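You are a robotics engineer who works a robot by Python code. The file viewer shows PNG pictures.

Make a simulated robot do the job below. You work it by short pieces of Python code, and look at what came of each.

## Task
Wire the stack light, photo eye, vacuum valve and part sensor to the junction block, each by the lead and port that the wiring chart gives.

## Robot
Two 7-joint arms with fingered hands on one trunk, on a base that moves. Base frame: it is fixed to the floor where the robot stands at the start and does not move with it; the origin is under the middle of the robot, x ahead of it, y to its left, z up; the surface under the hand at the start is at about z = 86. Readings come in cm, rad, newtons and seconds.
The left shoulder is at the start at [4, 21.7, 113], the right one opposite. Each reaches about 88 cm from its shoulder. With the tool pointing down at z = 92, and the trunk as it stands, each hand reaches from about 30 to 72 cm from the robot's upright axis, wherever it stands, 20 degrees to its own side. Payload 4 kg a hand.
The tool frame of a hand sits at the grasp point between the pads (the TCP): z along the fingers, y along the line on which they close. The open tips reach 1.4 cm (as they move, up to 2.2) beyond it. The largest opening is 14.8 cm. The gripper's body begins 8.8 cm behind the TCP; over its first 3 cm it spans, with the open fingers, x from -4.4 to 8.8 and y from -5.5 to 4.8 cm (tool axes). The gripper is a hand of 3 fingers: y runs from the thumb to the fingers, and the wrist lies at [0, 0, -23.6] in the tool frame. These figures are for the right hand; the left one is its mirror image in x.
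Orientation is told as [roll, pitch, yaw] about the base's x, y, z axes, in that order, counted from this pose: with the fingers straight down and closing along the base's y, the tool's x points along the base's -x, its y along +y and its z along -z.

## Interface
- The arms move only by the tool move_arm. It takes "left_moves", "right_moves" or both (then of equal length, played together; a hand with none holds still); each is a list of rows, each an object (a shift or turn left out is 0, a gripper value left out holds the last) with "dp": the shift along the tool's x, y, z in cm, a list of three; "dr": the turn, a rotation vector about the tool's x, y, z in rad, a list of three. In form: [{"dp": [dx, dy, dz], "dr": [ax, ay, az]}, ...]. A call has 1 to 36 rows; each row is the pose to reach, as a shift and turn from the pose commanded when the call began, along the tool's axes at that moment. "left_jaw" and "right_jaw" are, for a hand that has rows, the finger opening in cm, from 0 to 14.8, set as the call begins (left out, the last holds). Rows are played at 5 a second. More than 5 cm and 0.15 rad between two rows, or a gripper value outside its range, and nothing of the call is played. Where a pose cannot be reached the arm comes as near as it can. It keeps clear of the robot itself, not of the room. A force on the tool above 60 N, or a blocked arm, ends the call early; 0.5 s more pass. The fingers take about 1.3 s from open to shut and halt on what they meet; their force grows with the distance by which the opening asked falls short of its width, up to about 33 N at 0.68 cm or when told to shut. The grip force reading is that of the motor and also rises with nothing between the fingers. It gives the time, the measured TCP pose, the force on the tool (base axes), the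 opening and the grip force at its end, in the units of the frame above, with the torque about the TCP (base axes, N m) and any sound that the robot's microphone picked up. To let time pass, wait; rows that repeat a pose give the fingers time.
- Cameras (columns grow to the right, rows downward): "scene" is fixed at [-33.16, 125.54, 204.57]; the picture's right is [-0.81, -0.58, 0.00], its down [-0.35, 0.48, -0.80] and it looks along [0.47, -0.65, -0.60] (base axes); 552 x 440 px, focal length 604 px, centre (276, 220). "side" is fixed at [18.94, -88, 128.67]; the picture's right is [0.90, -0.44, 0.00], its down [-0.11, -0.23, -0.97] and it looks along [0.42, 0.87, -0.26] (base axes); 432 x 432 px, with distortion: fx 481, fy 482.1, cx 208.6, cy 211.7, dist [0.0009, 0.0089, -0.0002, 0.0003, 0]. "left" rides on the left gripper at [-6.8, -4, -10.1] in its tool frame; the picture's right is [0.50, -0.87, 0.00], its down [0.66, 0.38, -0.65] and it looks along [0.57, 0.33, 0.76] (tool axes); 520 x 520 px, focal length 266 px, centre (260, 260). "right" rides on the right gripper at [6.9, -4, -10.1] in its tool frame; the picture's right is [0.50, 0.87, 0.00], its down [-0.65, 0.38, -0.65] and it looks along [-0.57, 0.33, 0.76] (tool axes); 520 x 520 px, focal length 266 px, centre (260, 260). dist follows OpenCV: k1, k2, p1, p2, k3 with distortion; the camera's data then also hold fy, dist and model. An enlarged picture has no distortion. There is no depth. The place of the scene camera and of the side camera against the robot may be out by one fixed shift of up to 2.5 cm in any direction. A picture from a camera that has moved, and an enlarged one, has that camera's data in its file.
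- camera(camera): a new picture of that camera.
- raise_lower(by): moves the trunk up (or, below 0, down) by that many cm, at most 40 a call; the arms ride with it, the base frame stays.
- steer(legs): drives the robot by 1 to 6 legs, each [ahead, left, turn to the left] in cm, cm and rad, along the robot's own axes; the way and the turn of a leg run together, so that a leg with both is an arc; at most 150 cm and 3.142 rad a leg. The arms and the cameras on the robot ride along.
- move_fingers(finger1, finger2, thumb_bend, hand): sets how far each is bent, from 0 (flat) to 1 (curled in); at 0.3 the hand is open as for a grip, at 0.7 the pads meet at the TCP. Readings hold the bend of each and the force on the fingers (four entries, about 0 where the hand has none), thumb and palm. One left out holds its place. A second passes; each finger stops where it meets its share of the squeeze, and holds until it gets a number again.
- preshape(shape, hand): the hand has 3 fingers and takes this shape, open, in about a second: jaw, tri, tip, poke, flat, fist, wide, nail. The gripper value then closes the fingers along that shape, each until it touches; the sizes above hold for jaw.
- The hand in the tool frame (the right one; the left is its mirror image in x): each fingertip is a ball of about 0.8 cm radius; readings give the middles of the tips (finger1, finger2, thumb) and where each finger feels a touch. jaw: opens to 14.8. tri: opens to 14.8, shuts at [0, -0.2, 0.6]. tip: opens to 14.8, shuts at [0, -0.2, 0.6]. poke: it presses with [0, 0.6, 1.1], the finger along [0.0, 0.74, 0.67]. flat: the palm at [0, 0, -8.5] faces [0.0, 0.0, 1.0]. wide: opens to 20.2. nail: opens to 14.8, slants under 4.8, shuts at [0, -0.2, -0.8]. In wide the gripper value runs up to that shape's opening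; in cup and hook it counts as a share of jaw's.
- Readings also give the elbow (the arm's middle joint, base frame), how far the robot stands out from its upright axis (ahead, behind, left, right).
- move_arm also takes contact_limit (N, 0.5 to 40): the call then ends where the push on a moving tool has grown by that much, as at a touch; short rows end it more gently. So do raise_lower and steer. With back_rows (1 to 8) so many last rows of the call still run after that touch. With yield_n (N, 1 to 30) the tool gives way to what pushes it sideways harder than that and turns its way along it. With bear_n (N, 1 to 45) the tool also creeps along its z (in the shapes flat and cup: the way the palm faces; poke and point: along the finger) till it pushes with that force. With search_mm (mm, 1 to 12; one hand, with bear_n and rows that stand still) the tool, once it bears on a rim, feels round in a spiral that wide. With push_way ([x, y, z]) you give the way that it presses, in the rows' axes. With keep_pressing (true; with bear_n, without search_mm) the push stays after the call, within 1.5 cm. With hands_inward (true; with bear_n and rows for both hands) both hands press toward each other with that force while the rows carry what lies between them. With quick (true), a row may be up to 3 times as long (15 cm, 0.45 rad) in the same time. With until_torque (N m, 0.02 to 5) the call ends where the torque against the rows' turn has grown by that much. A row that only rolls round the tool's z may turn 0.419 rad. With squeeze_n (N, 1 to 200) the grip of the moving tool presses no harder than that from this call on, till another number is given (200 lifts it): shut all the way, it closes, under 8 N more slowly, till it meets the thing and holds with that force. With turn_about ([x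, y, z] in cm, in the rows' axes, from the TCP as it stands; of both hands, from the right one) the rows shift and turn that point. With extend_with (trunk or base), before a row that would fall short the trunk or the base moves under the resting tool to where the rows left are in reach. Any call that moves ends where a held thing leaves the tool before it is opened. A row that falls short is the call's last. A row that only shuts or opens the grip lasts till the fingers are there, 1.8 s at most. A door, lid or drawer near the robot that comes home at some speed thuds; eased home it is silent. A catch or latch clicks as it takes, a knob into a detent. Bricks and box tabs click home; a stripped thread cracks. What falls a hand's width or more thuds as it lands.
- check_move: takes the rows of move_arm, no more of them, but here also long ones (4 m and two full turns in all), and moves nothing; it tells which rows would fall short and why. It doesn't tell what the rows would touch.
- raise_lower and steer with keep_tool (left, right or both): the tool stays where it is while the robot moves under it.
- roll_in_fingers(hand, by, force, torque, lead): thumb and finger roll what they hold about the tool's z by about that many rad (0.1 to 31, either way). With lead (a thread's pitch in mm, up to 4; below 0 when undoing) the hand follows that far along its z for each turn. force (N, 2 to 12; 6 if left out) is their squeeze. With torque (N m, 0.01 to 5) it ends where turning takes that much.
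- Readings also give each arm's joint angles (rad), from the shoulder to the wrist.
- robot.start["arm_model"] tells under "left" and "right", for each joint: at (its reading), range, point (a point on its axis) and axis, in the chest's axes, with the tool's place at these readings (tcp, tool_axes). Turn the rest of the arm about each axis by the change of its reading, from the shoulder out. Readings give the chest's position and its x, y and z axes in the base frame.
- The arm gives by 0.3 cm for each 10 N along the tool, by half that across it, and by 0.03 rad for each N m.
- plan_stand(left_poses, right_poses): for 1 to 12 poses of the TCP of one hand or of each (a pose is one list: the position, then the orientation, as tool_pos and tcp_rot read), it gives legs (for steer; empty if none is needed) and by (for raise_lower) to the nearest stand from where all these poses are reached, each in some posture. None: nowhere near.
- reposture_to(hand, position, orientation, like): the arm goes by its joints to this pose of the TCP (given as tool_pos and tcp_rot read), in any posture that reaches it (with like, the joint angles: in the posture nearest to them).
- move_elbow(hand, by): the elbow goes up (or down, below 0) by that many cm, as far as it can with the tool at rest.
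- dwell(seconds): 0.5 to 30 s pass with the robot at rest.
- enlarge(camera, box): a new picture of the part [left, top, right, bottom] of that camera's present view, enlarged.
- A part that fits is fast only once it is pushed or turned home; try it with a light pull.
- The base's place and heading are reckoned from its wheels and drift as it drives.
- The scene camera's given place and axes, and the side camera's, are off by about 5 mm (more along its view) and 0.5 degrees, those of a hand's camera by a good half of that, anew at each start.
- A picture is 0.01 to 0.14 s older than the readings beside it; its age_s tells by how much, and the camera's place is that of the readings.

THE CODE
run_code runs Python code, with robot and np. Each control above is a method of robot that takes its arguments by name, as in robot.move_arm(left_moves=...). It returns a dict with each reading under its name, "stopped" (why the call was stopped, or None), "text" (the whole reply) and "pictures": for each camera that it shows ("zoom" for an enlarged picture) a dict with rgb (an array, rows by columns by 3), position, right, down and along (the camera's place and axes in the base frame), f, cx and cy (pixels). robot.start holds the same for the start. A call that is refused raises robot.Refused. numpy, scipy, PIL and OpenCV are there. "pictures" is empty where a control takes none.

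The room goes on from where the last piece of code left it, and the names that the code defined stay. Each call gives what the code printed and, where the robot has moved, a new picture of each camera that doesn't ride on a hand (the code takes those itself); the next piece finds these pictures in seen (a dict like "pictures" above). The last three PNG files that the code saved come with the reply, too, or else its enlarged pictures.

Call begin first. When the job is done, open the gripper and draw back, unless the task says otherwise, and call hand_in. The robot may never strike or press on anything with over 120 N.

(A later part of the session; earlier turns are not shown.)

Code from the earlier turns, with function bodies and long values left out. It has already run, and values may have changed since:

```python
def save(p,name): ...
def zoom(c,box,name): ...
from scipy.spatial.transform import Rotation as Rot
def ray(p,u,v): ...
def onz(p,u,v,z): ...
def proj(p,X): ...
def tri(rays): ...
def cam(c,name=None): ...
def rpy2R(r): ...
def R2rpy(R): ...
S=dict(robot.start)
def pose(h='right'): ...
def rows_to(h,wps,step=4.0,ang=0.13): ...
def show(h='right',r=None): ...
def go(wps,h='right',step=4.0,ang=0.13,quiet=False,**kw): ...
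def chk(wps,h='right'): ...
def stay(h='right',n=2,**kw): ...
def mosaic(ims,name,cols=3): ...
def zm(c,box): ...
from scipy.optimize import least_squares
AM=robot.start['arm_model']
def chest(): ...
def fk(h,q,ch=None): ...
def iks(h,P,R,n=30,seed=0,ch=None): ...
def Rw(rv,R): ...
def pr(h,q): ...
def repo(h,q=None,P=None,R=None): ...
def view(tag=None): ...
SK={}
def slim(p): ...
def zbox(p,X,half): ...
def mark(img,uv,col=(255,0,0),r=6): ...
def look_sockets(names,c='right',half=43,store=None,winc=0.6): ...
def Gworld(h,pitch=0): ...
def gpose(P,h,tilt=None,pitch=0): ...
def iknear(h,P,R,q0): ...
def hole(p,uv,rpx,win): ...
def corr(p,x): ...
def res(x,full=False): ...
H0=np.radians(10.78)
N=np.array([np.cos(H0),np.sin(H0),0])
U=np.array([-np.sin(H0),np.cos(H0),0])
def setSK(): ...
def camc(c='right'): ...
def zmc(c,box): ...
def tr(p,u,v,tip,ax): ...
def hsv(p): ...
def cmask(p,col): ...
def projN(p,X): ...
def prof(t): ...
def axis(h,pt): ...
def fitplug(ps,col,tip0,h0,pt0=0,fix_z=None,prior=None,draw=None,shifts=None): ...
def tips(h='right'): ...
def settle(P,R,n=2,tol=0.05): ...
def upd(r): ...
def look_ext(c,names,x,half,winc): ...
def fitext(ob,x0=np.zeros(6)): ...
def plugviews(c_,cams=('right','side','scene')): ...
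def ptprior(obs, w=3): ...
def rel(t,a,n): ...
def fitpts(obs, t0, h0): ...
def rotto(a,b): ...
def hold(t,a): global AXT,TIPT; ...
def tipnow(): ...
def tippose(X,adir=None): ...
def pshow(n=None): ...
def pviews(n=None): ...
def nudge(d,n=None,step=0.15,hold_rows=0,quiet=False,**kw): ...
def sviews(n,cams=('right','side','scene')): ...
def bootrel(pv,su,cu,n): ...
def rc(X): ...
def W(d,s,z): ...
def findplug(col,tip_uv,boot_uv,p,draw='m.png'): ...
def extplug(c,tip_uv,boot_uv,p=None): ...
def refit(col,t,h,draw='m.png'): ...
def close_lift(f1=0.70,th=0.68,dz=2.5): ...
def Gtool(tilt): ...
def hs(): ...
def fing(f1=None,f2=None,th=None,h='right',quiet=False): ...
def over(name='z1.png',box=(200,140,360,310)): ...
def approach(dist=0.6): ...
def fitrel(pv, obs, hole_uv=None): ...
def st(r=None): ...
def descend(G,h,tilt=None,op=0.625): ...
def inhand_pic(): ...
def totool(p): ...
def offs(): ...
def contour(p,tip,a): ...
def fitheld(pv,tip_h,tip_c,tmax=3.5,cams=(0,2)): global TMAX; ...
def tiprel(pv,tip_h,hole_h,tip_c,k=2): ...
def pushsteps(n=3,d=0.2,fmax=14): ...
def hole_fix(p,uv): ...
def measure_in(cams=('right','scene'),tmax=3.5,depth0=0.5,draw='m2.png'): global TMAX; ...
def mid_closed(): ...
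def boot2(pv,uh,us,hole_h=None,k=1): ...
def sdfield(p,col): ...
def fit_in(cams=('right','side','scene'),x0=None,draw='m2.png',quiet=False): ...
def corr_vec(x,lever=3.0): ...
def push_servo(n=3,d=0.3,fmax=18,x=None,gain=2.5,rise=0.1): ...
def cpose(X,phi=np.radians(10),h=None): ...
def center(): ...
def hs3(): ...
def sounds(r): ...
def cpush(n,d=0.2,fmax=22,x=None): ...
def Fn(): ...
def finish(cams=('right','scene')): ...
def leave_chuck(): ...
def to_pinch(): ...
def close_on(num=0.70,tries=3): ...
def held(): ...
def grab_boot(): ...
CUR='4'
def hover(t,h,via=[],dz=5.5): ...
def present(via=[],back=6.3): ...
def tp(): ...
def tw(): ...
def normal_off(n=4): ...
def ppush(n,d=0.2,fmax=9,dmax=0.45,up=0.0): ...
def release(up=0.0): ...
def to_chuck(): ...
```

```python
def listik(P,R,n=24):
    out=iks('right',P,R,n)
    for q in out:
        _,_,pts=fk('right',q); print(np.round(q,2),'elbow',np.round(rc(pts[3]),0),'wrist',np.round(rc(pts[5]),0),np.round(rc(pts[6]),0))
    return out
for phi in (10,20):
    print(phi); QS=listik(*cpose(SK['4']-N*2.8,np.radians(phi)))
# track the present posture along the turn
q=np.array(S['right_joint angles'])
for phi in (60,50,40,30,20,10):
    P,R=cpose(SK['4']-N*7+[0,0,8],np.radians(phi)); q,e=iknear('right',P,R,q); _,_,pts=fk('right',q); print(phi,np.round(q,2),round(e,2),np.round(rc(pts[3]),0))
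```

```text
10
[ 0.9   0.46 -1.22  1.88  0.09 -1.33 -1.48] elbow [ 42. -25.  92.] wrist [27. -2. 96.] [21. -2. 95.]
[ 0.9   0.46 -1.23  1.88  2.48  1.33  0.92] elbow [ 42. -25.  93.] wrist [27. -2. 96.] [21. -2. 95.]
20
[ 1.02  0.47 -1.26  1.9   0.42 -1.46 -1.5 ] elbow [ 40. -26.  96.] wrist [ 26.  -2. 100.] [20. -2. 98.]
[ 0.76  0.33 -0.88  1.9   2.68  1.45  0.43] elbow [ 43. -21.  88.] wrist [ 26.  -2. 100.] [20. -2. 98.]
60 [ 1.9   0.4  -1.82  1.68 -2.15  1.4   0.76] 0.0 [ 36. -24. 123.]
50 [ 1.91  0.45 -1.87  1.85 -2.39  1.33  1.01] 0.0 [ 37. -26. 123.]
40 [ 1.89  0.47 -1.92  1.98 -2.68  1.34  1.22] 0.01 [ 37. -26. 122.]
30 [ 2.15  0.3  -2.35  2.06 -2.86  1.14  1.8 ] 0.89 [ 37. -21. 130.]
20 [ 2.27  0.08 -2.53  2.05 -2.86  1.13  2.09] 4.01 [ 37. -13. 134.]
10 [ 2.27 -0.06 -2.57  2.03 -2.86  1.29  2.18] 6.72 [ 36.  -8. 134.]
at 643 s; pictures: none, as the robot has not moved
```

```python
def ike(P,R,q0,ez):
    rg=np.array(AM['right']['range'])
    def f(q):
        p,r,pts=fk('right',q); return np.r_[p-P,20*Rot.from_matrix(r@R.T).as_rotvec(),0.1*(pts[3][2]-ez)]
    s=least_squares(f,np.clip(q0,rg[:,0]+.01,rg[:,1]-.01),bounds=(rg[:,0],rg[:,1])); return s.x,np.linalg.norm(s.fun[:6])
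def sweep(qa,qb,n=8):
    for u in np.linspace(0,1,n+1):
        p,r,pts=fk('right',qa+(qb-qa)*u); print('%.2f'%u,'tcp',np.round(rc(p),0),'cam',np.round(rc(p+r@[6.9,-4,-10.1]),0),'wrist',np.round(rc(pts[5]),0),'elbow',np.round(rc(pts[3]),0))
QA=np.array([0.9,0.46,-1.22,1.88,0.09,-1.33,-1.48]); QB=np.array([0.9,0.46,-1.23,1.88,2.48,1.33,0.92])
for q0 in (QA,QB):
    for ez in (100,108,116):
        q,e=ike(*cpose(SK['4']-N*2.8),q0,ez); print(ez,np.round(q,2),round(e,2),np.round(rc(fk('right',q)[2][3]),0))
qp,e=iknear('right',*gpose(W(14,-2,106),H0),np.array(S['right_joint angles'])); print(qp,e)
qc,e=ike(*cpose(W(10,-2,106)),QA,110); print(qc,e)
sweep(qp,qc)
```

```text
100 [ 1.18  0.5  -1.62  1.88  0.16 -1.44 -1.1 ] 0.0 [ 38. -27. 100.]
108 [ 1.47  0.44 -2.02  1.88  0.26 -1.53 -0.72] 0.0 [ 35. -26. 108.]
116 [ 1.72  0.25 -2.41  1.88  0.38 -1.61 -0.3 ] 0.0 [ 32. -20. 116.]
100 [ 1.18  0.5  -1.62  1.88  2.48  1.44  1.22] 0.0 [ 38. -27. 100.]
108 [ 1.47  0.44 -2.02  1.88  2.5   1.53  1.52] 0.0 [ 35. -26. 108.]
116 [ 1.72  0.25 -2.41  1.88  2.57  1.61  1.89] 0.0 [ 32. -20. 116.]
[ 2.05  0.45 -1.74  1.76 -2.    1.61  0.65] 0.0012331079628230552
[ 1.48  0.58 -1.57  2.3   0.69 -1.86 -1.  ] 5.938005053893984e-14
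0.00 tcp [ 13.  -2. 107.] cam [ 14.  -9. 118.] wrist [ 23.  -2. 128.] elbow [ 39. -25. 128.]
0.12 tcp [ 16.   8. 105.] cam [ 13.  -1. 114.] wrist [ 24.  -2. 126.] elbow [ 38. -26. 126.]
0.25 tcp [ 20.  16. 108.] cam [ 14.   6. 114.] wrist [ 25.  -2. 123.] elbow [ 37. -27. 124.]
0.38 tcp [ 21.  20. 113.] cam [ 15.   9. 116.] wrist [ 26.  -2. 120.] elbow [ 37. -27. 121.]
0.50 tcp [ 19.  21. 118.] cam [ 15.   9. 118.] wrist [ 27.  -2. 118.] elbow [ 37. -28. 119.]
0.62 tcp [ 15.  17. 120.] cam [ 14.   5. 118.] wrist [ 28.  -2. 116.] elbow [ 37. -28. 117.]
0.75 tcp [ 11.  11. 118.] cam [ 15.  -1. 116.] wrist [ 30.  -2. 114.] elbow [ 37. -29. 114.]
0.88 tcp [  9.   5. 112.] cam [ 17.  -6. 114.] wrist [ 32.  -2. 112.] elbow [ 37. -29. 112.]
1.00 tcp [ 11.  -2. 106.] cam [ 20.  -9. 112.] wrist [ 34.  -2. 110.] elbow [ 38. -30. 110.]
at 643 s; pictures: none, as the robot has not moved
```

```python
go([gpose(W(15,-2,107),H0)],step=3,ang=0.1)
qc,e=ike(*cpose(W(11,-2,107)),QA,110)
try: repo('right',qc)
except robot.Refused as ex: print('refused',ex)
print(rc(S['right_elbow']),rc(center()))
```

```text
right pos [53.63, -7.75, 108.08] rot [-0.415, -0.004, 1.759] F [0.6, -0.2, -0.6] w 3.6 g 0.2 stop None t 644.3
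right pos [56.41, -6.84, 107.07] rot [-1.398, 0.002, 1.76] F [0.6, -0.4, 0.0] w 3.6 g 0.1 stop None t 649.9
  q [1.541, 0.583, -1.592, 2.354, 0.752, -1.927, -0.937] elbow [36.08, -39.49, 111.87]
[ 37.71 -30.14 111.87] [ 11.04  -1.87 106.97]
at 650 s; pictures: scene, side
```

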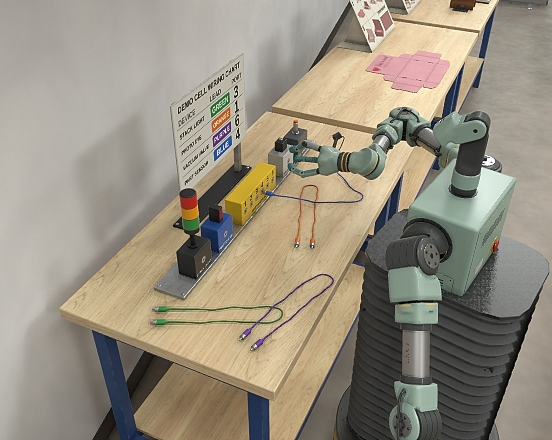

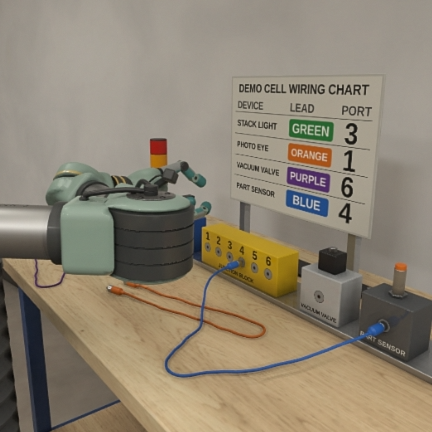

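```python
def arm(): 
    _,_,pts=fk('right',np.array(S['right_joint angles'])); print('q',S['right_joint angles'],'elbow',np.round(rc(S['right_elbow']),1),'wrist',np.round(rc(pts[5]),1),'F',S['right_force'],S.get('stopped'))
go([cpose(SK[CUR]-N*5+[0,0,8])],step=2,ang=0.1,quiet=True); arm()
go([cpose(SK[CUR]-N*3+[0,0,4])],step=1.5,ang=0.1,quiet=True,contact_limit=5); arm()
x,(t,a)=fit_in(cams=('right','scene'))
```

```text
q [1.429, 0.543, -1.709, 2.093, 0.429, -1.634, -0.993] elbow [ 37.3 -28.6 107.7] wrist [ 29.2  -2.1 103.7] F [-0.1, 0.1, 0.5] None
q [1.374, 0.511, -1.745, 1.977, 0.318, -1.538, -0.979] elbow [ 36.8 -27.7 105.7] wrist [ 27.2  -1.9 100.1] F [0.4, 0.7, 0.7] None
IN depth 0.35 yaw -0.0 pitch -0.9  (cam shift -0.13 0.07, inliers 24/86)
at 653 s; pictures: scene, side, m2.png
```

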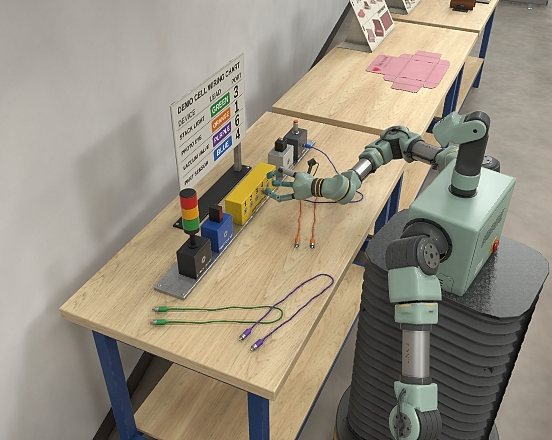

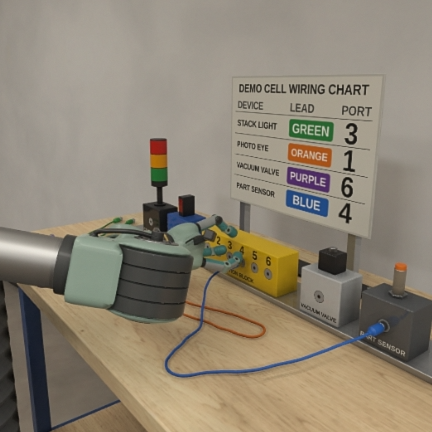

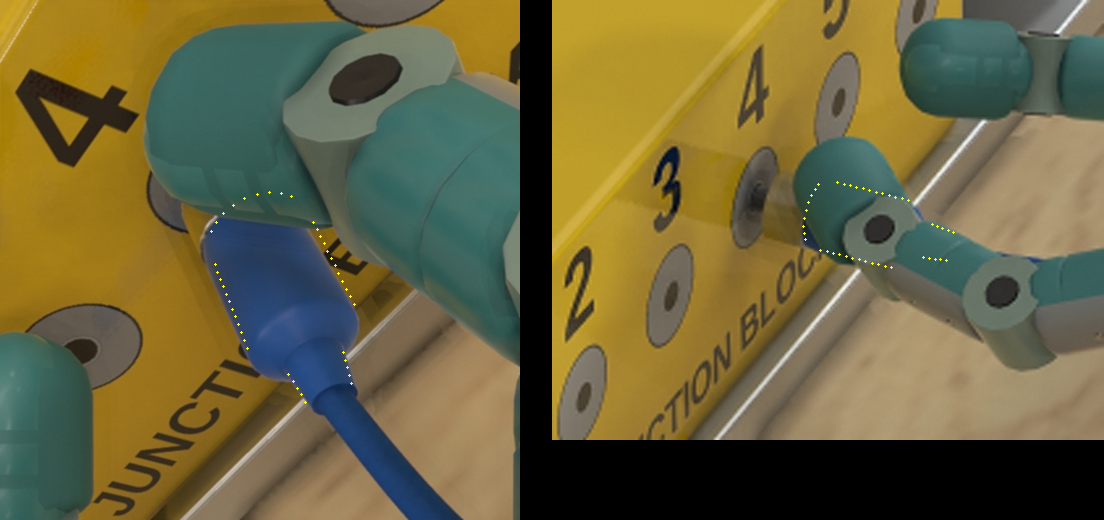

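```python
def inplug(dep,yaw,pitch):
    a=axis(H0+np.radians(yaw),np.radians(pitch)); return SK[CUR]+a*(dep-0.25)+N*0.25,a
t,a=inplug(0.42,1.0,2.9)
go([cpose(SK[CUR]-N*2.8+[0,0,1.5])],step=1.0,quiet=True,contact_limit=3); arm()
nudge((t-a*3.3)-center(),step=0.4,hold_rows=1,quiet=True,contact_limit=3); arm(); hs3()
x,(t,a)=fit_in(cams=('right','scene')); print('centre off',np.round([(t-a*3.3-center())@v for v in (N,U,[0,0,1])],2))
```

```text
q [1.328, 0.497, -1.77, 1.922, 0.239, -1.501, -0.965] elbow [ 37.  -27.3 103.9] wrist [26.8 -1.9 97.3] F [-0.1, 0.2, 0.0] None
q [1.3, 0.496, -1.778, 1.906, 0.201, -1.492, -0.951] elbow [ 36.9 -27.4 103. ] wrist [27.  -2.  95.9] F [1.1, 0.4, -0.3] None
tips [[2.24, 1.34, 0.62], [-2.19, 1.32, 0.58], [0.05, -2.6, 0.56]] ff [0.1, 0.0, 0.0, 0.0, 0.1, 0.0] w 3.6 F nuz 1.2 0.2 -0.3 T [0.0, 0.04, -0.01]
IN depth 0.39 yaw 0.9 pitch 1.1  (cam shift -0.04 0.13, inliers 67/86)
centre off [-0.05  0.06 -0.04]
at 656 s; pictures: scene, side, m2.png
```

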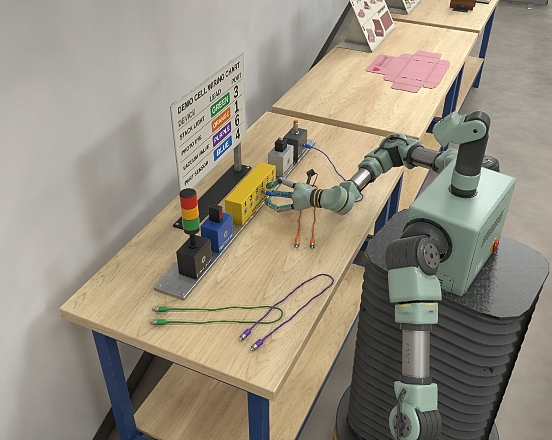

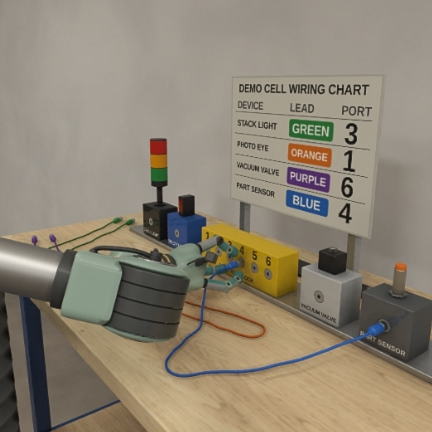

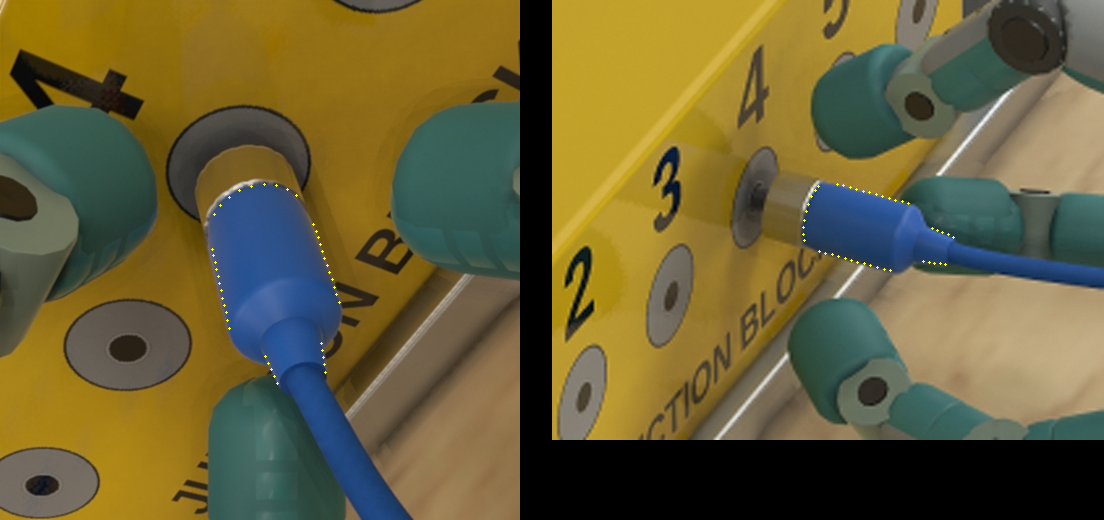

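```python
S.pop('heard',None)
r=stay(n=4,right_jaw=0,squeeze_n=25); hs3()
x,_=fit_in(cams=('right','scene'))
x=cpush(6,x=x)
```

```text
tips [[1.12, 0.62, 0.49], [-1.05, 0.61, 0.57], [0.0, -1.17, 0.5]] ff [15.3, 16.9, 0.1, 0.1, 17.1, 0.0] w 1.0 F nuz -0.2 0.1 0.2 T [0.04, -0.03, 0.04]
IN depth 0.40 yaw 3.4 pitch 1.2  (cam shift -0.06 -0.02, inliers 38/86)
tips [[1.12, 0.62, 0.49], [-1.05, 0.61, 0.57], [0.0, -1.17, 0.5]] ff [22.6, 23.4, 0.1, 0.0, 24.8, 0.0] w 1.01 F nuz -3.6 -0.8 1.1 T [0.06, -0.05, -0.04]
   []
IN depth 0.40 yaw 2.1 pitch 1.8  (cam shift -0.03 -0.11, inliers 39/86)
tips [[1.18, 0.58, 0.53], [-0.98, 0.66, 0.53], [-0.04, -1.04, 0.53]] ff [24.2, 23.8, 0.0, 0.0, 25.0, 0.0] w 1.02 F nuz -6.6 -1.1 0.8 T [-0.01, -0.05, -0.01]
   []
IN depth 0.41 yaw 1.5 pitch 1.7  (cam shift -0.04 -0.10, inliers 38/86)
tips [[1.18, 0.58, 0.53], [-0.98, 0.66, 0.53], [-0.04, -1.04, 0.53]] ff [25.8, 23.9, 0.1, 0.0, 25.6, 0.0] w 1.03 F nuz -9.7 -1.7 1.1 T [-0.01, 0.0, -0.03]
   []
IN depth 0.42 yaw 0.5 pitch 2.0  (cam shift 0.00 -0.11, inliers 38/86)
tips [[1.18, 0.58, 0.53], [-0.98, 0.66, 0.53], [-0.04, -1.04, 0.53]] ff [26.6, 24.3, 0.0, 0.1, 24.8, 0.0] w 1.08 F nuz -12.6 -1.5 0.2 T [-0.02, 0.03, -0.07]
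   []
IN depth 0.49 yaw 0.6 pitch 0.8  (cam shift 0.11 0.09, inliers 39/86)
tips [[1.18, 0.58, 0.53], [-0.98, 0.66, 0.53], [-0.04, -1.04, 0.53]] ff [26.8, 23.9, 0.1, 0.1, 24.3, 0.1] w 1.08 F nuz -10.0 -1.1 -0.1 T [-0.01, 0.01, -0.05]
   ['heard: snap']
IN depth 0.82 yaw 0.6 pitch 0.4  (cam shift 0.03 -0.04, inliers 39/86)
at 663 s; pictures: scene, side, m2.png
```

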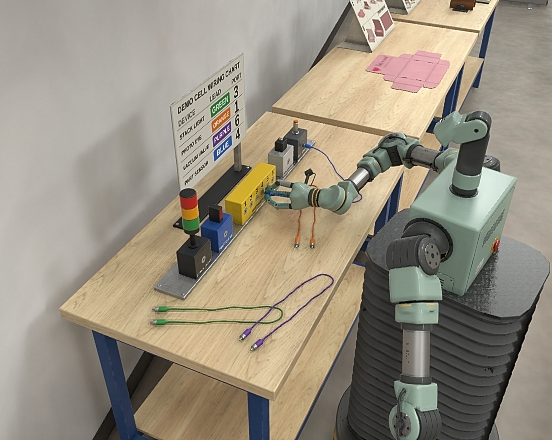

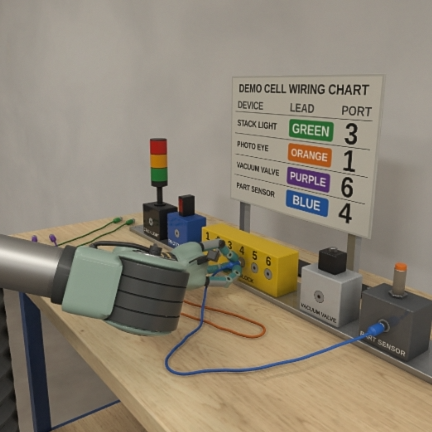

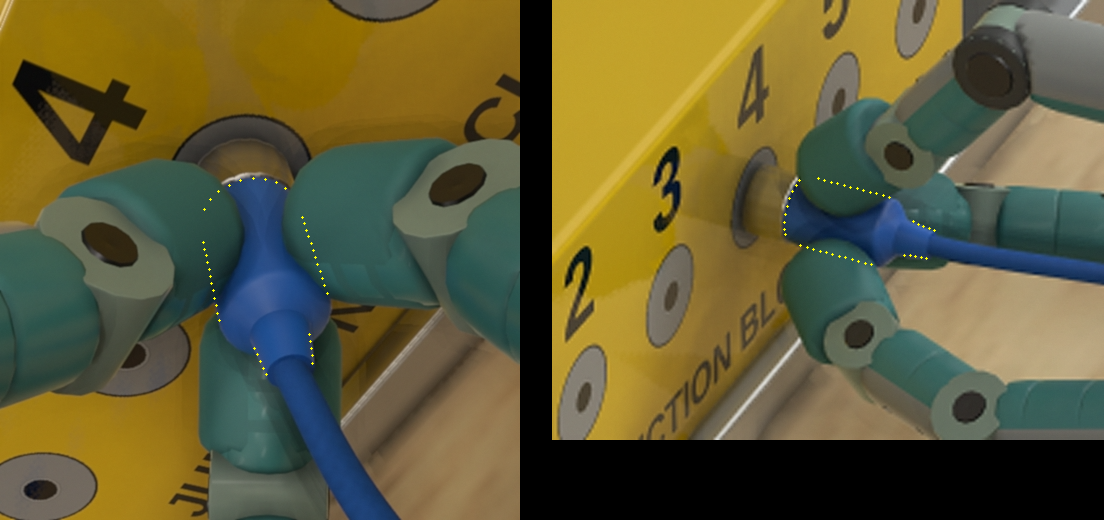

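```python
finish(); leave_chuck(); arm()
zc=zmc('scene',[265,175,345,255]); mosaic([zc['rgb'],zmc('side',[90,240,290,400])['rgb']],'m.png',2)
```

```text
tips [[1.18, 0.58, 0.53], [-0.98, 0.66, 0.53], [-0.04, -1.04, 0.53]] ff [26.9, 24.1, 0.0, 0.0, 25.2, 0.0] w 1.08 F nuz -12.1 -1.8 1.0 T [-0.02, 0.03, -0.06]
[]
tips [[1.16, 0.5, 0.53], [-0.98, 0.66, 0.53], [-0.01, -1.14, 0.5]] ff [23.9, 23.3, 0.0, 0.1, 21.7, 0.1] w 0.94 F nuz 3.8 -1.7 -1.9 T [0.04, 0.04, -0.02]
IN depth 0.91 yaw 0.5 pitch -1.1  (cam shift 0.01 0.05, inliers 37/86)
tips [[2.31, 1.26, 0.57], [-2.27, 1.28, 0.53], [-0.01, -2.63, 0.65]] ff [0.0, 0.1, 0.0, 0.0, 0.1, 0.0] w 3.69 F nuz 0.4 -0.3 -0.7 T [-0.02, 0.0, 0.02]
[]
IN depth 0.88 yaw -0.9 pitch -2.1  (cam shift -0.11 0.01, inliers 63/86)
right pos [62.01, -5.7, 99.99] rot [-1.392, 0.003, 1.759] F [-0.1, -0.4, -0.5] w 3.7 g 0.0 stop None t 671.6
q [1.417, 0.541, -1.679, 2.11, 0.452, -1.658, -1.012] elbow [ 37.1 -28.6 107.4] wrist [ 29.6  -1.9 104.5] F [-0.1, -0.4, -0.5] None
at 672 s; pictures: scene, side, m2.png, m.png
```

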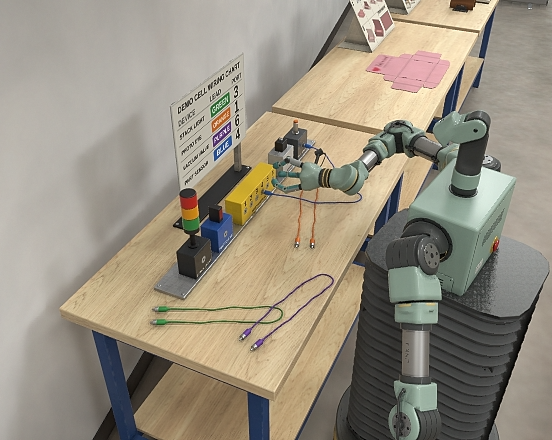

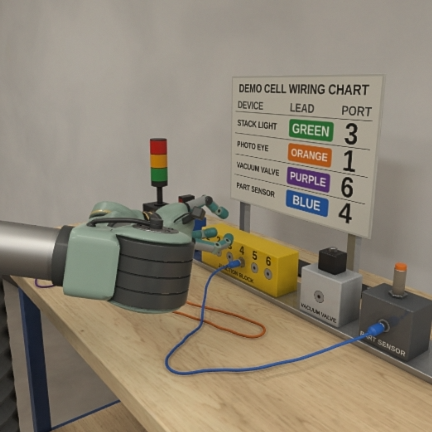

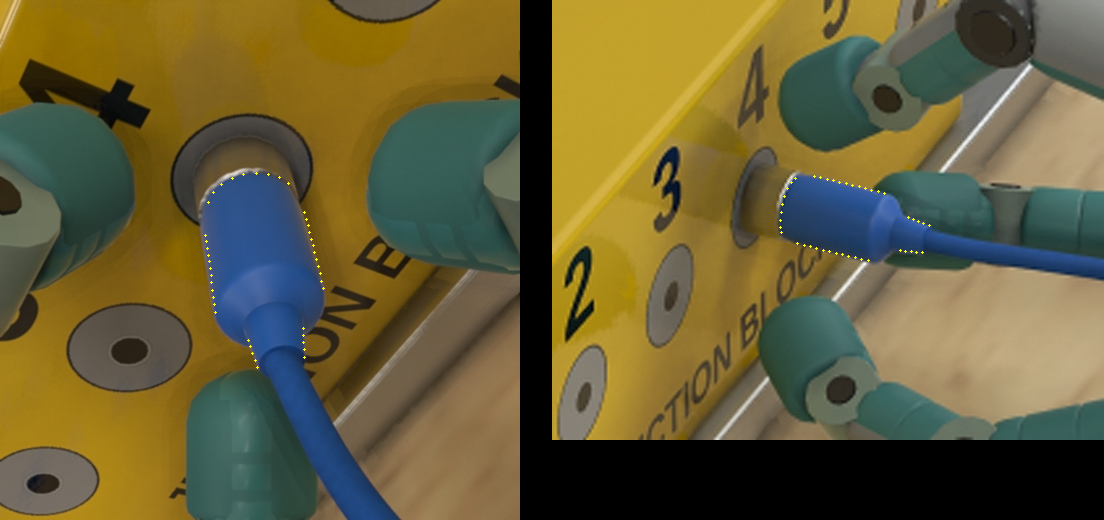

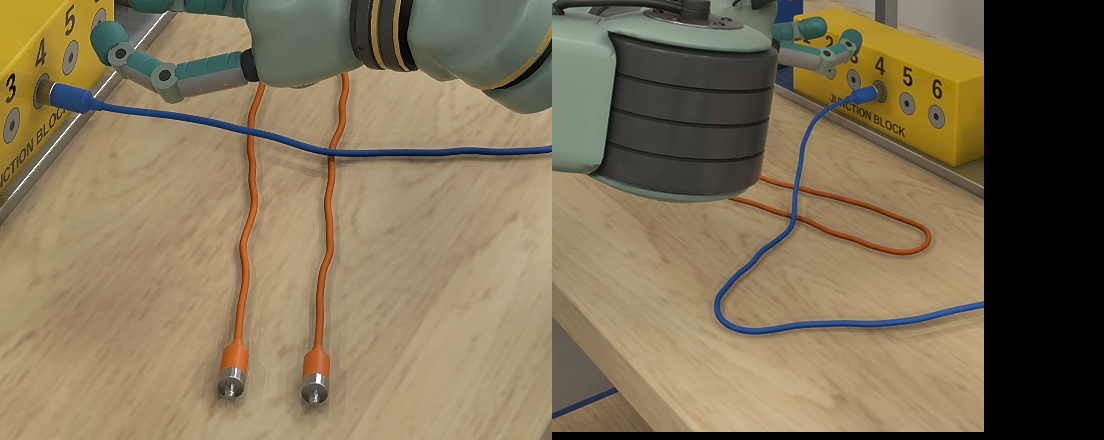

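```python
QP=qp.copy()
def back_to_pinch(s,d=15,z=107):
    go([cpose(W(d-4,s,z))],step=3,ang=0.1,quiet=True); arm()
    q,e=iknear('right',*gpose(W(d,s,z),H0),QP); print(q,e); sweep(np.array(S['right_joint angles']),q,4)
    repo('right',q); to_pinch()
back_to_pinch(-2)
COL='orange'; CUR='1'
t,h=extplug('scene',(230,397),(236,338),zc); print(rc(t),np.degrees(h))
t,h=hover(t,h,via=[gpose(W(18,5,99),np.radians(70))])
```

```text
q [1.511, 0.586, -1.564, 2.36, 0.74, -1.93, -0.958] elbow [ 37.6 -30.2 111. ] wrist [ 35.4  -2.1 111.4] F [-0.3, -0.1, 0.3] None
[ 2.07  0.46 -1.73  1.79 -1.99  1.63  0.65] 0.001225254792200029
0.00 tcp [ 12.  -2. 107.] cam [ 21.  -9. 113.] wrist [ 35.  -2. 111.] elbow [ 38. -30. 111.]
0.25 tcp [ 13.  12. 119.] cam [ 16.  -1. 117.] wrist [ 32.  -2. 115.] elbow [ 37. -29. 115.]
0.50 tcp [ 21.  21. 120.] cam [ 17.   9. 119.] wrist [ 28.  -2. 119.] elbow [ 37. -28. 120.]
0.75 tcp [ 21.  16. 109.] cam [ 16.   6. 115.] wrist [ 26.  -2. 124.] elbow [ 38. -27. 124.]
1.00 tcp [ 14.  -2. 108.] cam [ 15.  -9. 119.] wrist [ 24.  -2. 129.] elbow [ 39. -26. 129.]
right pos [53.72, -7.58, 107.87] rot [-0.416, 0.006, 1.756] F [1.4, 0.2, -0.4] w 3.68 g 0.1 stop None t 678.3
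  q [2.079, 0.466, -1.728, 1.801, -1.986, 1.639, 0.658] elbow [33.77, -35.24, 129.06]
bend [0.47, 0.47, 1.0] tips [[4.36, 2.6, 0.62], [-4.44, 2.45, 0.61]] ff [0.1, 0.1] 0.0 touch None F [0.03, -0.08, 0.02] z [106.39 106.39]
[19.57 14.37 86.7 ] 120.6541940248588
[1.688, 0.276, -1.686, 1.511, -1.534, 1.456, -1.375] [ 32.13 -20.29 116.54] None
fit tip [45.68  7.75 86.7 ] head 118.7 pitch 0.0 med res 0.014 n [49]
[19.44 14.47 86.7 ] 118.68757721121423
at 687 s; pictures: scene, side, m2.png
```

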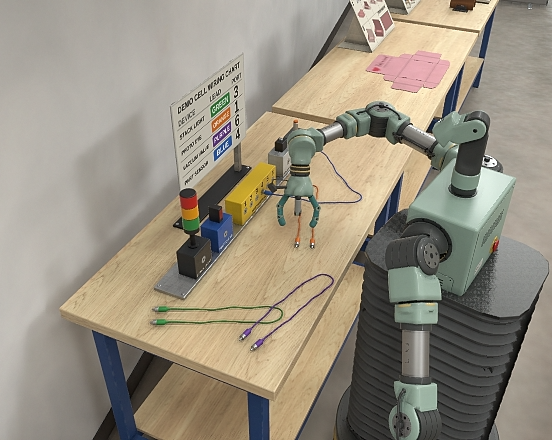

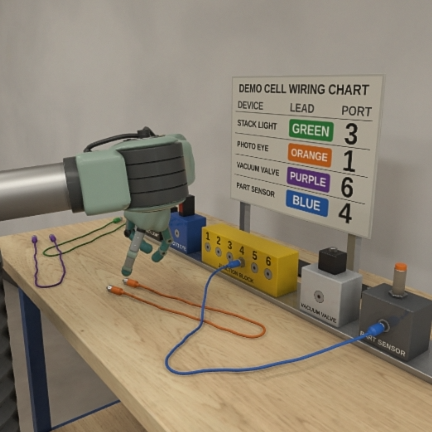

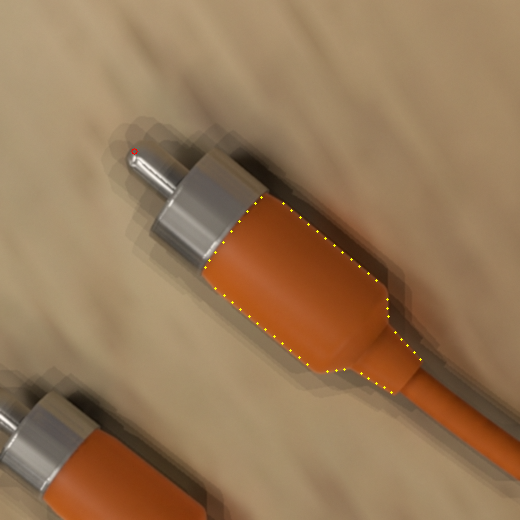

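```python
def grab(t,h,tt=3.3,op=0.628):
    stay(n=1,squeeze_n=10)
    G=t-axis(h,0)*tt
    fing(op,op,quiet=True)
    go([gpose(G+[0,0,3],h)],quiet=True); go([gpose(G+[0,0,1.0],h)],quiet=True); stay(n=1)
    nudge([0,0,-1.2],step=0.08,contact_limit=2.0,quiet=True); tw()
    T=tips()[:2]; l=axis(h+np.pi/2,0); off=((T-t)@l).mean(); al=((T-t)@axis(h,0)).mean(); print('lat',off,'along',al)
    if T[:,2].mean()>87.3: print('TOO HIGH'); mosaic([v['rgb'] for v in plugviews(G+axis(h,0)*0.8)],'m.png',3); return False
    nudge(np.array([0,0,.07])-l*off*0.7,n=1,hold_rows=1,quiet=True)
    close_on(0.70); upd(robot.dwell(seconds=0.5)); tw()
    nudge([0,0,-1.2],step=0.1,contact_limit=11,quiet=True); tw()
    pv1=plugviews(G+axis(h,0)*0.8)
    nudge([0,0,1.2],step=0.3,hold_rows=2,quiet=True); tw()
    if min(S['right_finger forces'][:2])>0.8:
        fing(0.70,0.70,quiet=True); stay(n=1,squeeze_n=17); fing(0.70,0.70,quiet=True); normal_off(2)
        stay(n=1,squeeze_n=26); fing(0.72,0.72,quiet=True); normal_off(3)
    pv2=plugviews(G+axis(h,0)*0.8+[0,0,0.6]); mosaic([v['rgb'] for v in pv1+pv2],'m.png',3)
    return held()
print(grab(t,h))
```

```text
touch world z [85.99, 85.99] tip z [86.88 86.87] ff [0.8, 1.0] x [1.49, -1.59] [1.93, -1.87] [0.62, 0.62, 1.0]
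lat -0.08851934503466663 along -3.523799921763458
bend [0.65, 0.65, 1.0] tips [[1.24, 0.67, 0.89], [-1.27, 0.71, 0.76]] ff [3.2, 2.8] 0.0 touch [[0.76, 0.86, 1.0], [-0.74, 0.68, 0.99], None] F [0.32, -0.32, 0.38] z [87.01 87.12]
touch world z [86.83, 86.91] tip z [87.01 87.12] ff [3.4, 3.1] x [0.71, -0.69] [1.24, -1.27] [0.65, 0.65, 1.0]
touch world z [86.87, 87.01] tip z [87.14 87.08] ff [3.7, 3.8] x [0.69, -0.73] [1.26, -1.27] [0.66, 0.66, 1.0]
touch world z [87.77, 87.63] tip z [87.94 87.96] ff [1.6, 1.7] x [0.72, -0.71] [1.25, -1.4] [0.65, 0.65, 1.0]
touch below tip [0.21 0.22] ff [6.8, 6.9] [[1.49, 0.34, 0.89], [-0.88, 0.85, 0.6]]
touch below tip [0.09 0.16] ff [8.7, 8.6] [[1.57, 0.39, 0.89], [-0.57, 1.07, 0.47]]
True
at 707 s; pictures: scene, side, m.png
```

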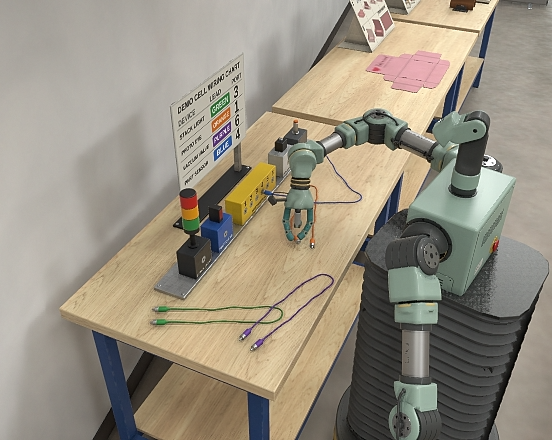

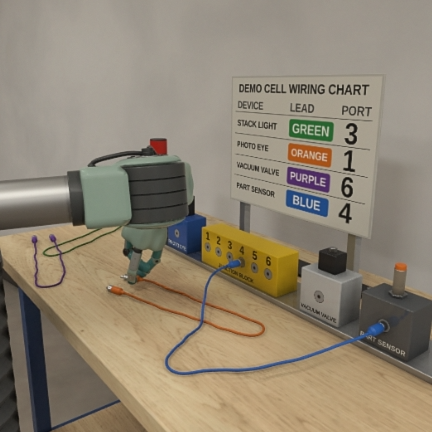

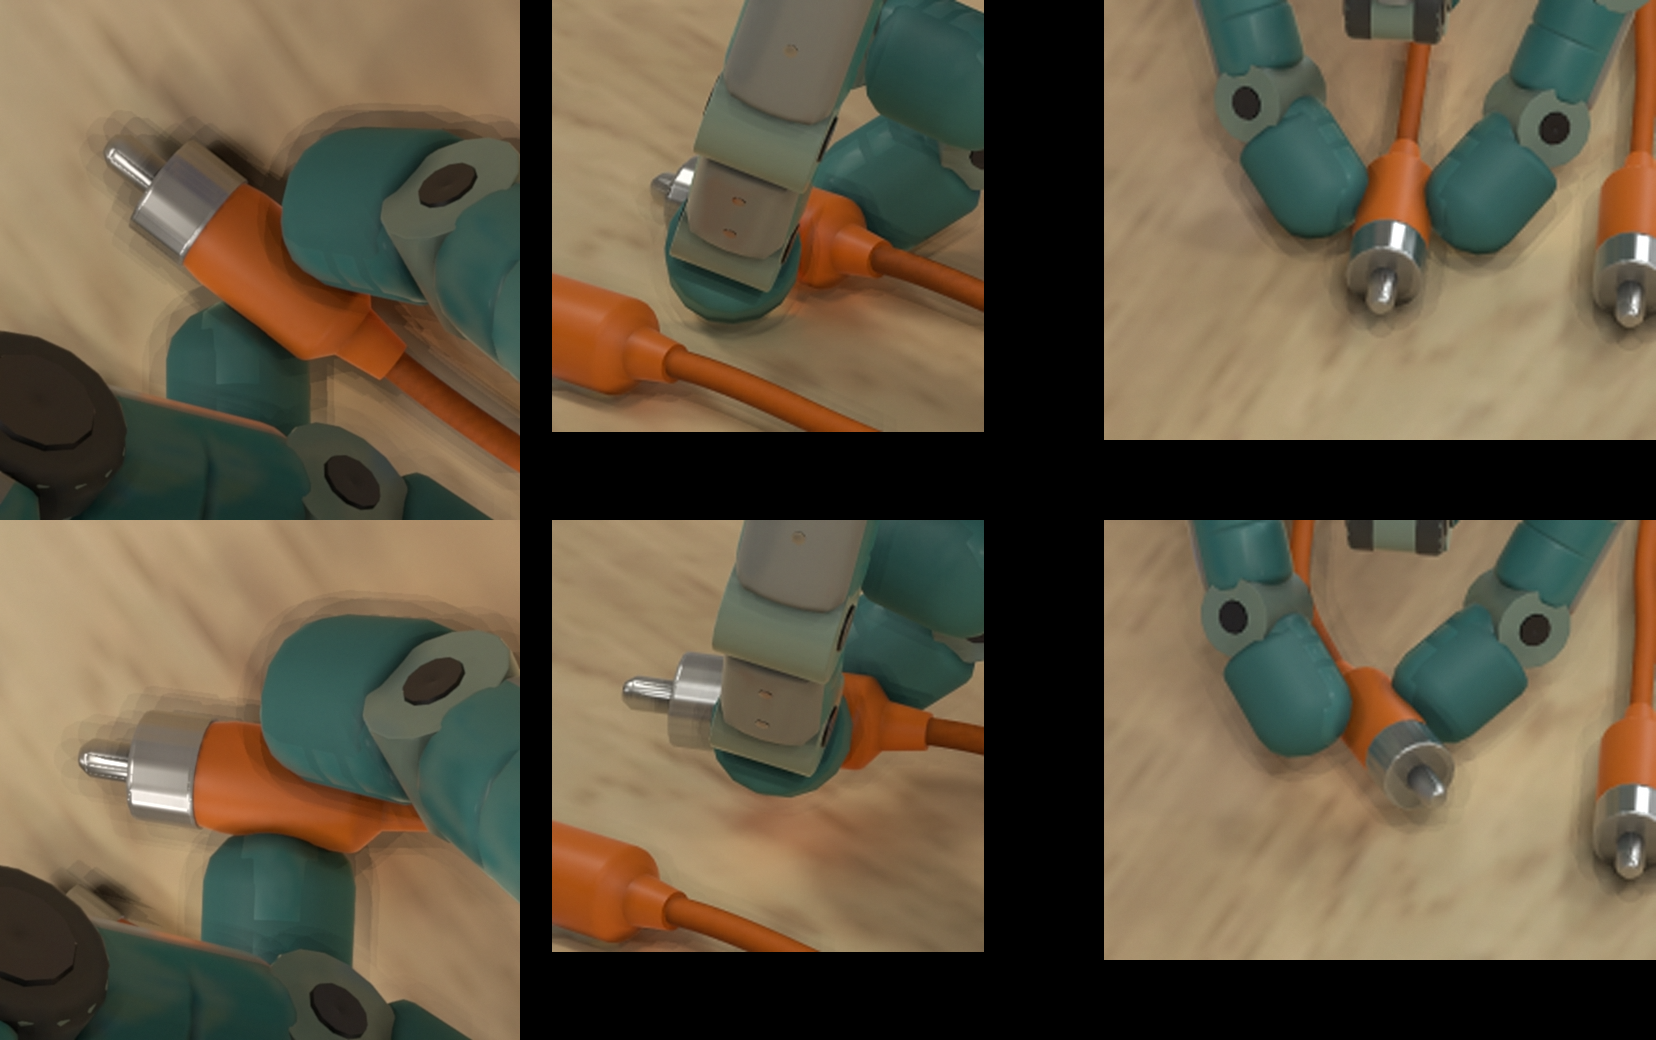

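```python
G=t-axis(h,0)*3.3
for b_ in (0.69,0.675):
    fing(b_,b_,quiet=True); normal_off(2); print(S['right_bend'])
pv2=plugviews(G+axis(h,0)*0.8+[0,0,0.6]); mosaic([v['rgb'] for v in pv2],'m.png',3)
```

```text
lost
[0.71, 0.7, 1.0]
lost
[0.67, 0.66, 1.0]
at 712 s; pictures: scene, side, m.png
```

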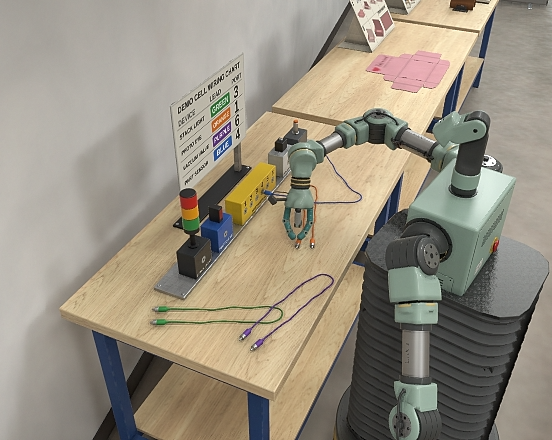

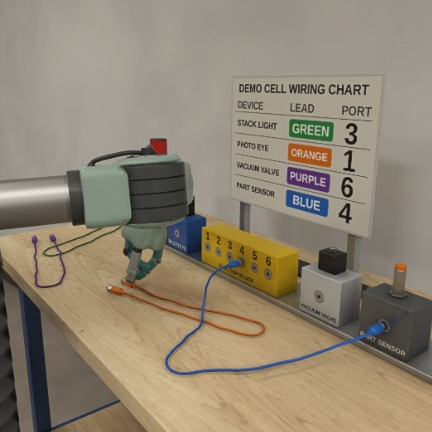

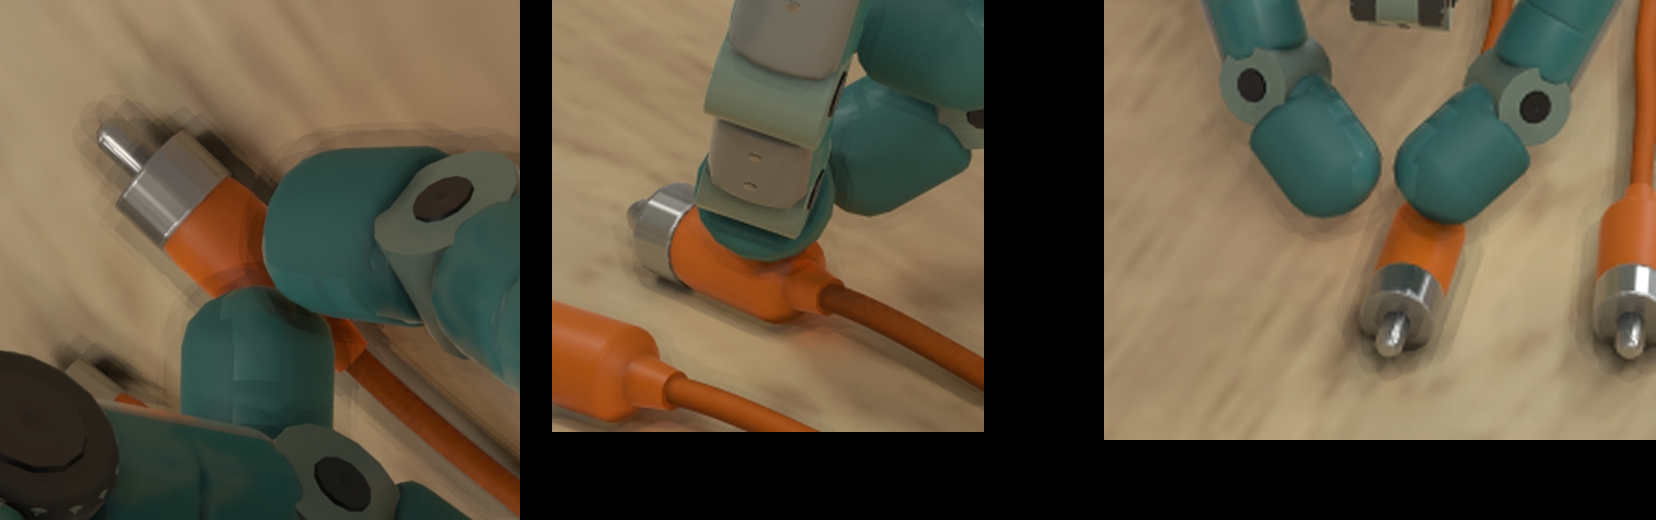

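```python
def asym():
    T=np.array(S['right_fingertips'][:2]); return T[0,0]+T[1,0],T[0,1]-T[1,1],T[0,2]-T[1,2]
def firm(target=5.6,b0=0.672,b1=0.72,db=0.006):
    stay(n=1,squeeze_n=30)
    for b_ in np.arange(b0,b1,db):
        fing(float(b_),float(b_),quiet=True); f=S['right_finger forces'][:2]; A_=asym()
        print('%.3f'%b_,f,'asym %.2f %.2f %.2f'%A_,S['right_bend'][:2],S['right_fingertips'][0])
        if min(f)<0.3 and b_>0.69: print('LOST'); return False
        if np.mean(f)>=target or (abs(A_[1])>0.33 and np.mean(f)>3): break
    return True
def grab(t,h,tt=3.3,op=0.628,target=5.6):
    stay(n=1,squeeze_n=10)
    G=t-axis(h,0)*tt
    fing(op,op,quiet=True)
    go([gpose(G+[0,0,3],h)],quiet=True); go([gpose(G+[0,0,1.0],h)],quiet=True); stay(n=1)
    nudge([0,0,-1.2],step=0.08,contact_limit=2.0,quiet=True); tw()
    T=tips()[:2]; l=axis(h+np.pi/2,0); off=((T-t)@l).mean(); al=((T-t)@axis(h,0)).mean(); print('lat',off,'along',al)
    if T[:,2].mean()>87.3: print('TOO HIGH'); mosaic([v['rgb'] for v in plugviews(G+axis(h,0)*0.8)],'m.png',3); return False
    nudge(np.array([0,0,.07])-l*off*0.7,n=1,hold_rows=1,quiet=True)
    close_on(0.70); upd(robot.dwell(seconds=0.5)); tw()
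    nudge([0,0,-1.2],step=0.1,contact_limit=11,quiet=True); tw()
    pv1=plugviews(G+axis(h,0)*0.8)
    nudge([0,0,1.2],step=0.3,hold_rows=2,quiet=True); tw()
    if min(S['right_finger forces'][:2])>0.8: firm(target); normal_off(3)
    pv2=plugviews(G+axis(h,0)*0.8+[0,0,0.6]); mosaic([v['rgb'] for v in pv1+pv2],'m.png',3)
    return held()
fing(0.6,0.6,quiet=True); nudge([0,0,4],step=1.5,quiet=True); fing(0.55,0.55,quiet=True)
t,h=hover(t,h); print(grab(t,h,op=0.632))
```

```text
[1.688, 0.283, -1.684, 1.532, -1.545, 1.445, -1.318] [ 32.31 -20.54 116.47] None
fit tip [46.71  7.14 86.7 ] head 105.0 pitch 0.0 med res 0.457 n [45]
[18.55 13.68 86.7 ] 104.96121429863459
touch world z [86.02, 86.05] tip z [87.01 86.92] ff [0.6, 1.3] x [1.36, -1.36] [1.78, -1.78] [0.63, 0.63, 1.0]
lat -0.0523651505993169 along -3.334065664080698
bend [0.69, 0.68, 1.0] tips [[0.88, 0.47, 0.71], [-0.98, 0.5, 0.76]] ff [1.4, 1.3] 0.0 touch [[0.32, 0.41, 0.89], [-0.44, 0.33, 1.08], None] F [-0.11, -0.17, 0.28] z [87.16 87.1 ]
bend [0.69, 0.69, 1.0] tips [[0.73, 0.37, 0.68], [-0.91, 0.38, 0.54]] ff [3.7, 3.3] 0.0 touch [[0.31, 0.46, 0.86], [-0.26, 0.35, 0.86], None] F [-0.04, 0.1, 0.15] z [87.23 87.35]
touch world z [87.04, 86.98] tip z [87.23 87.35] ff [3.6, 3.3] x [0.28, -0.32] [0.73, -0.91] [0.69, 0.69, 1.0]
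touch world z [86.92, 86.67] tip z [87.1  87.04] ff [3.5, 4.8] x [0.28, -0.33] [0.8, -0.85] [0.7, 0.69, 1.0]
no touch [0.0, 0.0]
False
at 733 s; pictures: scene, side, m2.png, m.png
```

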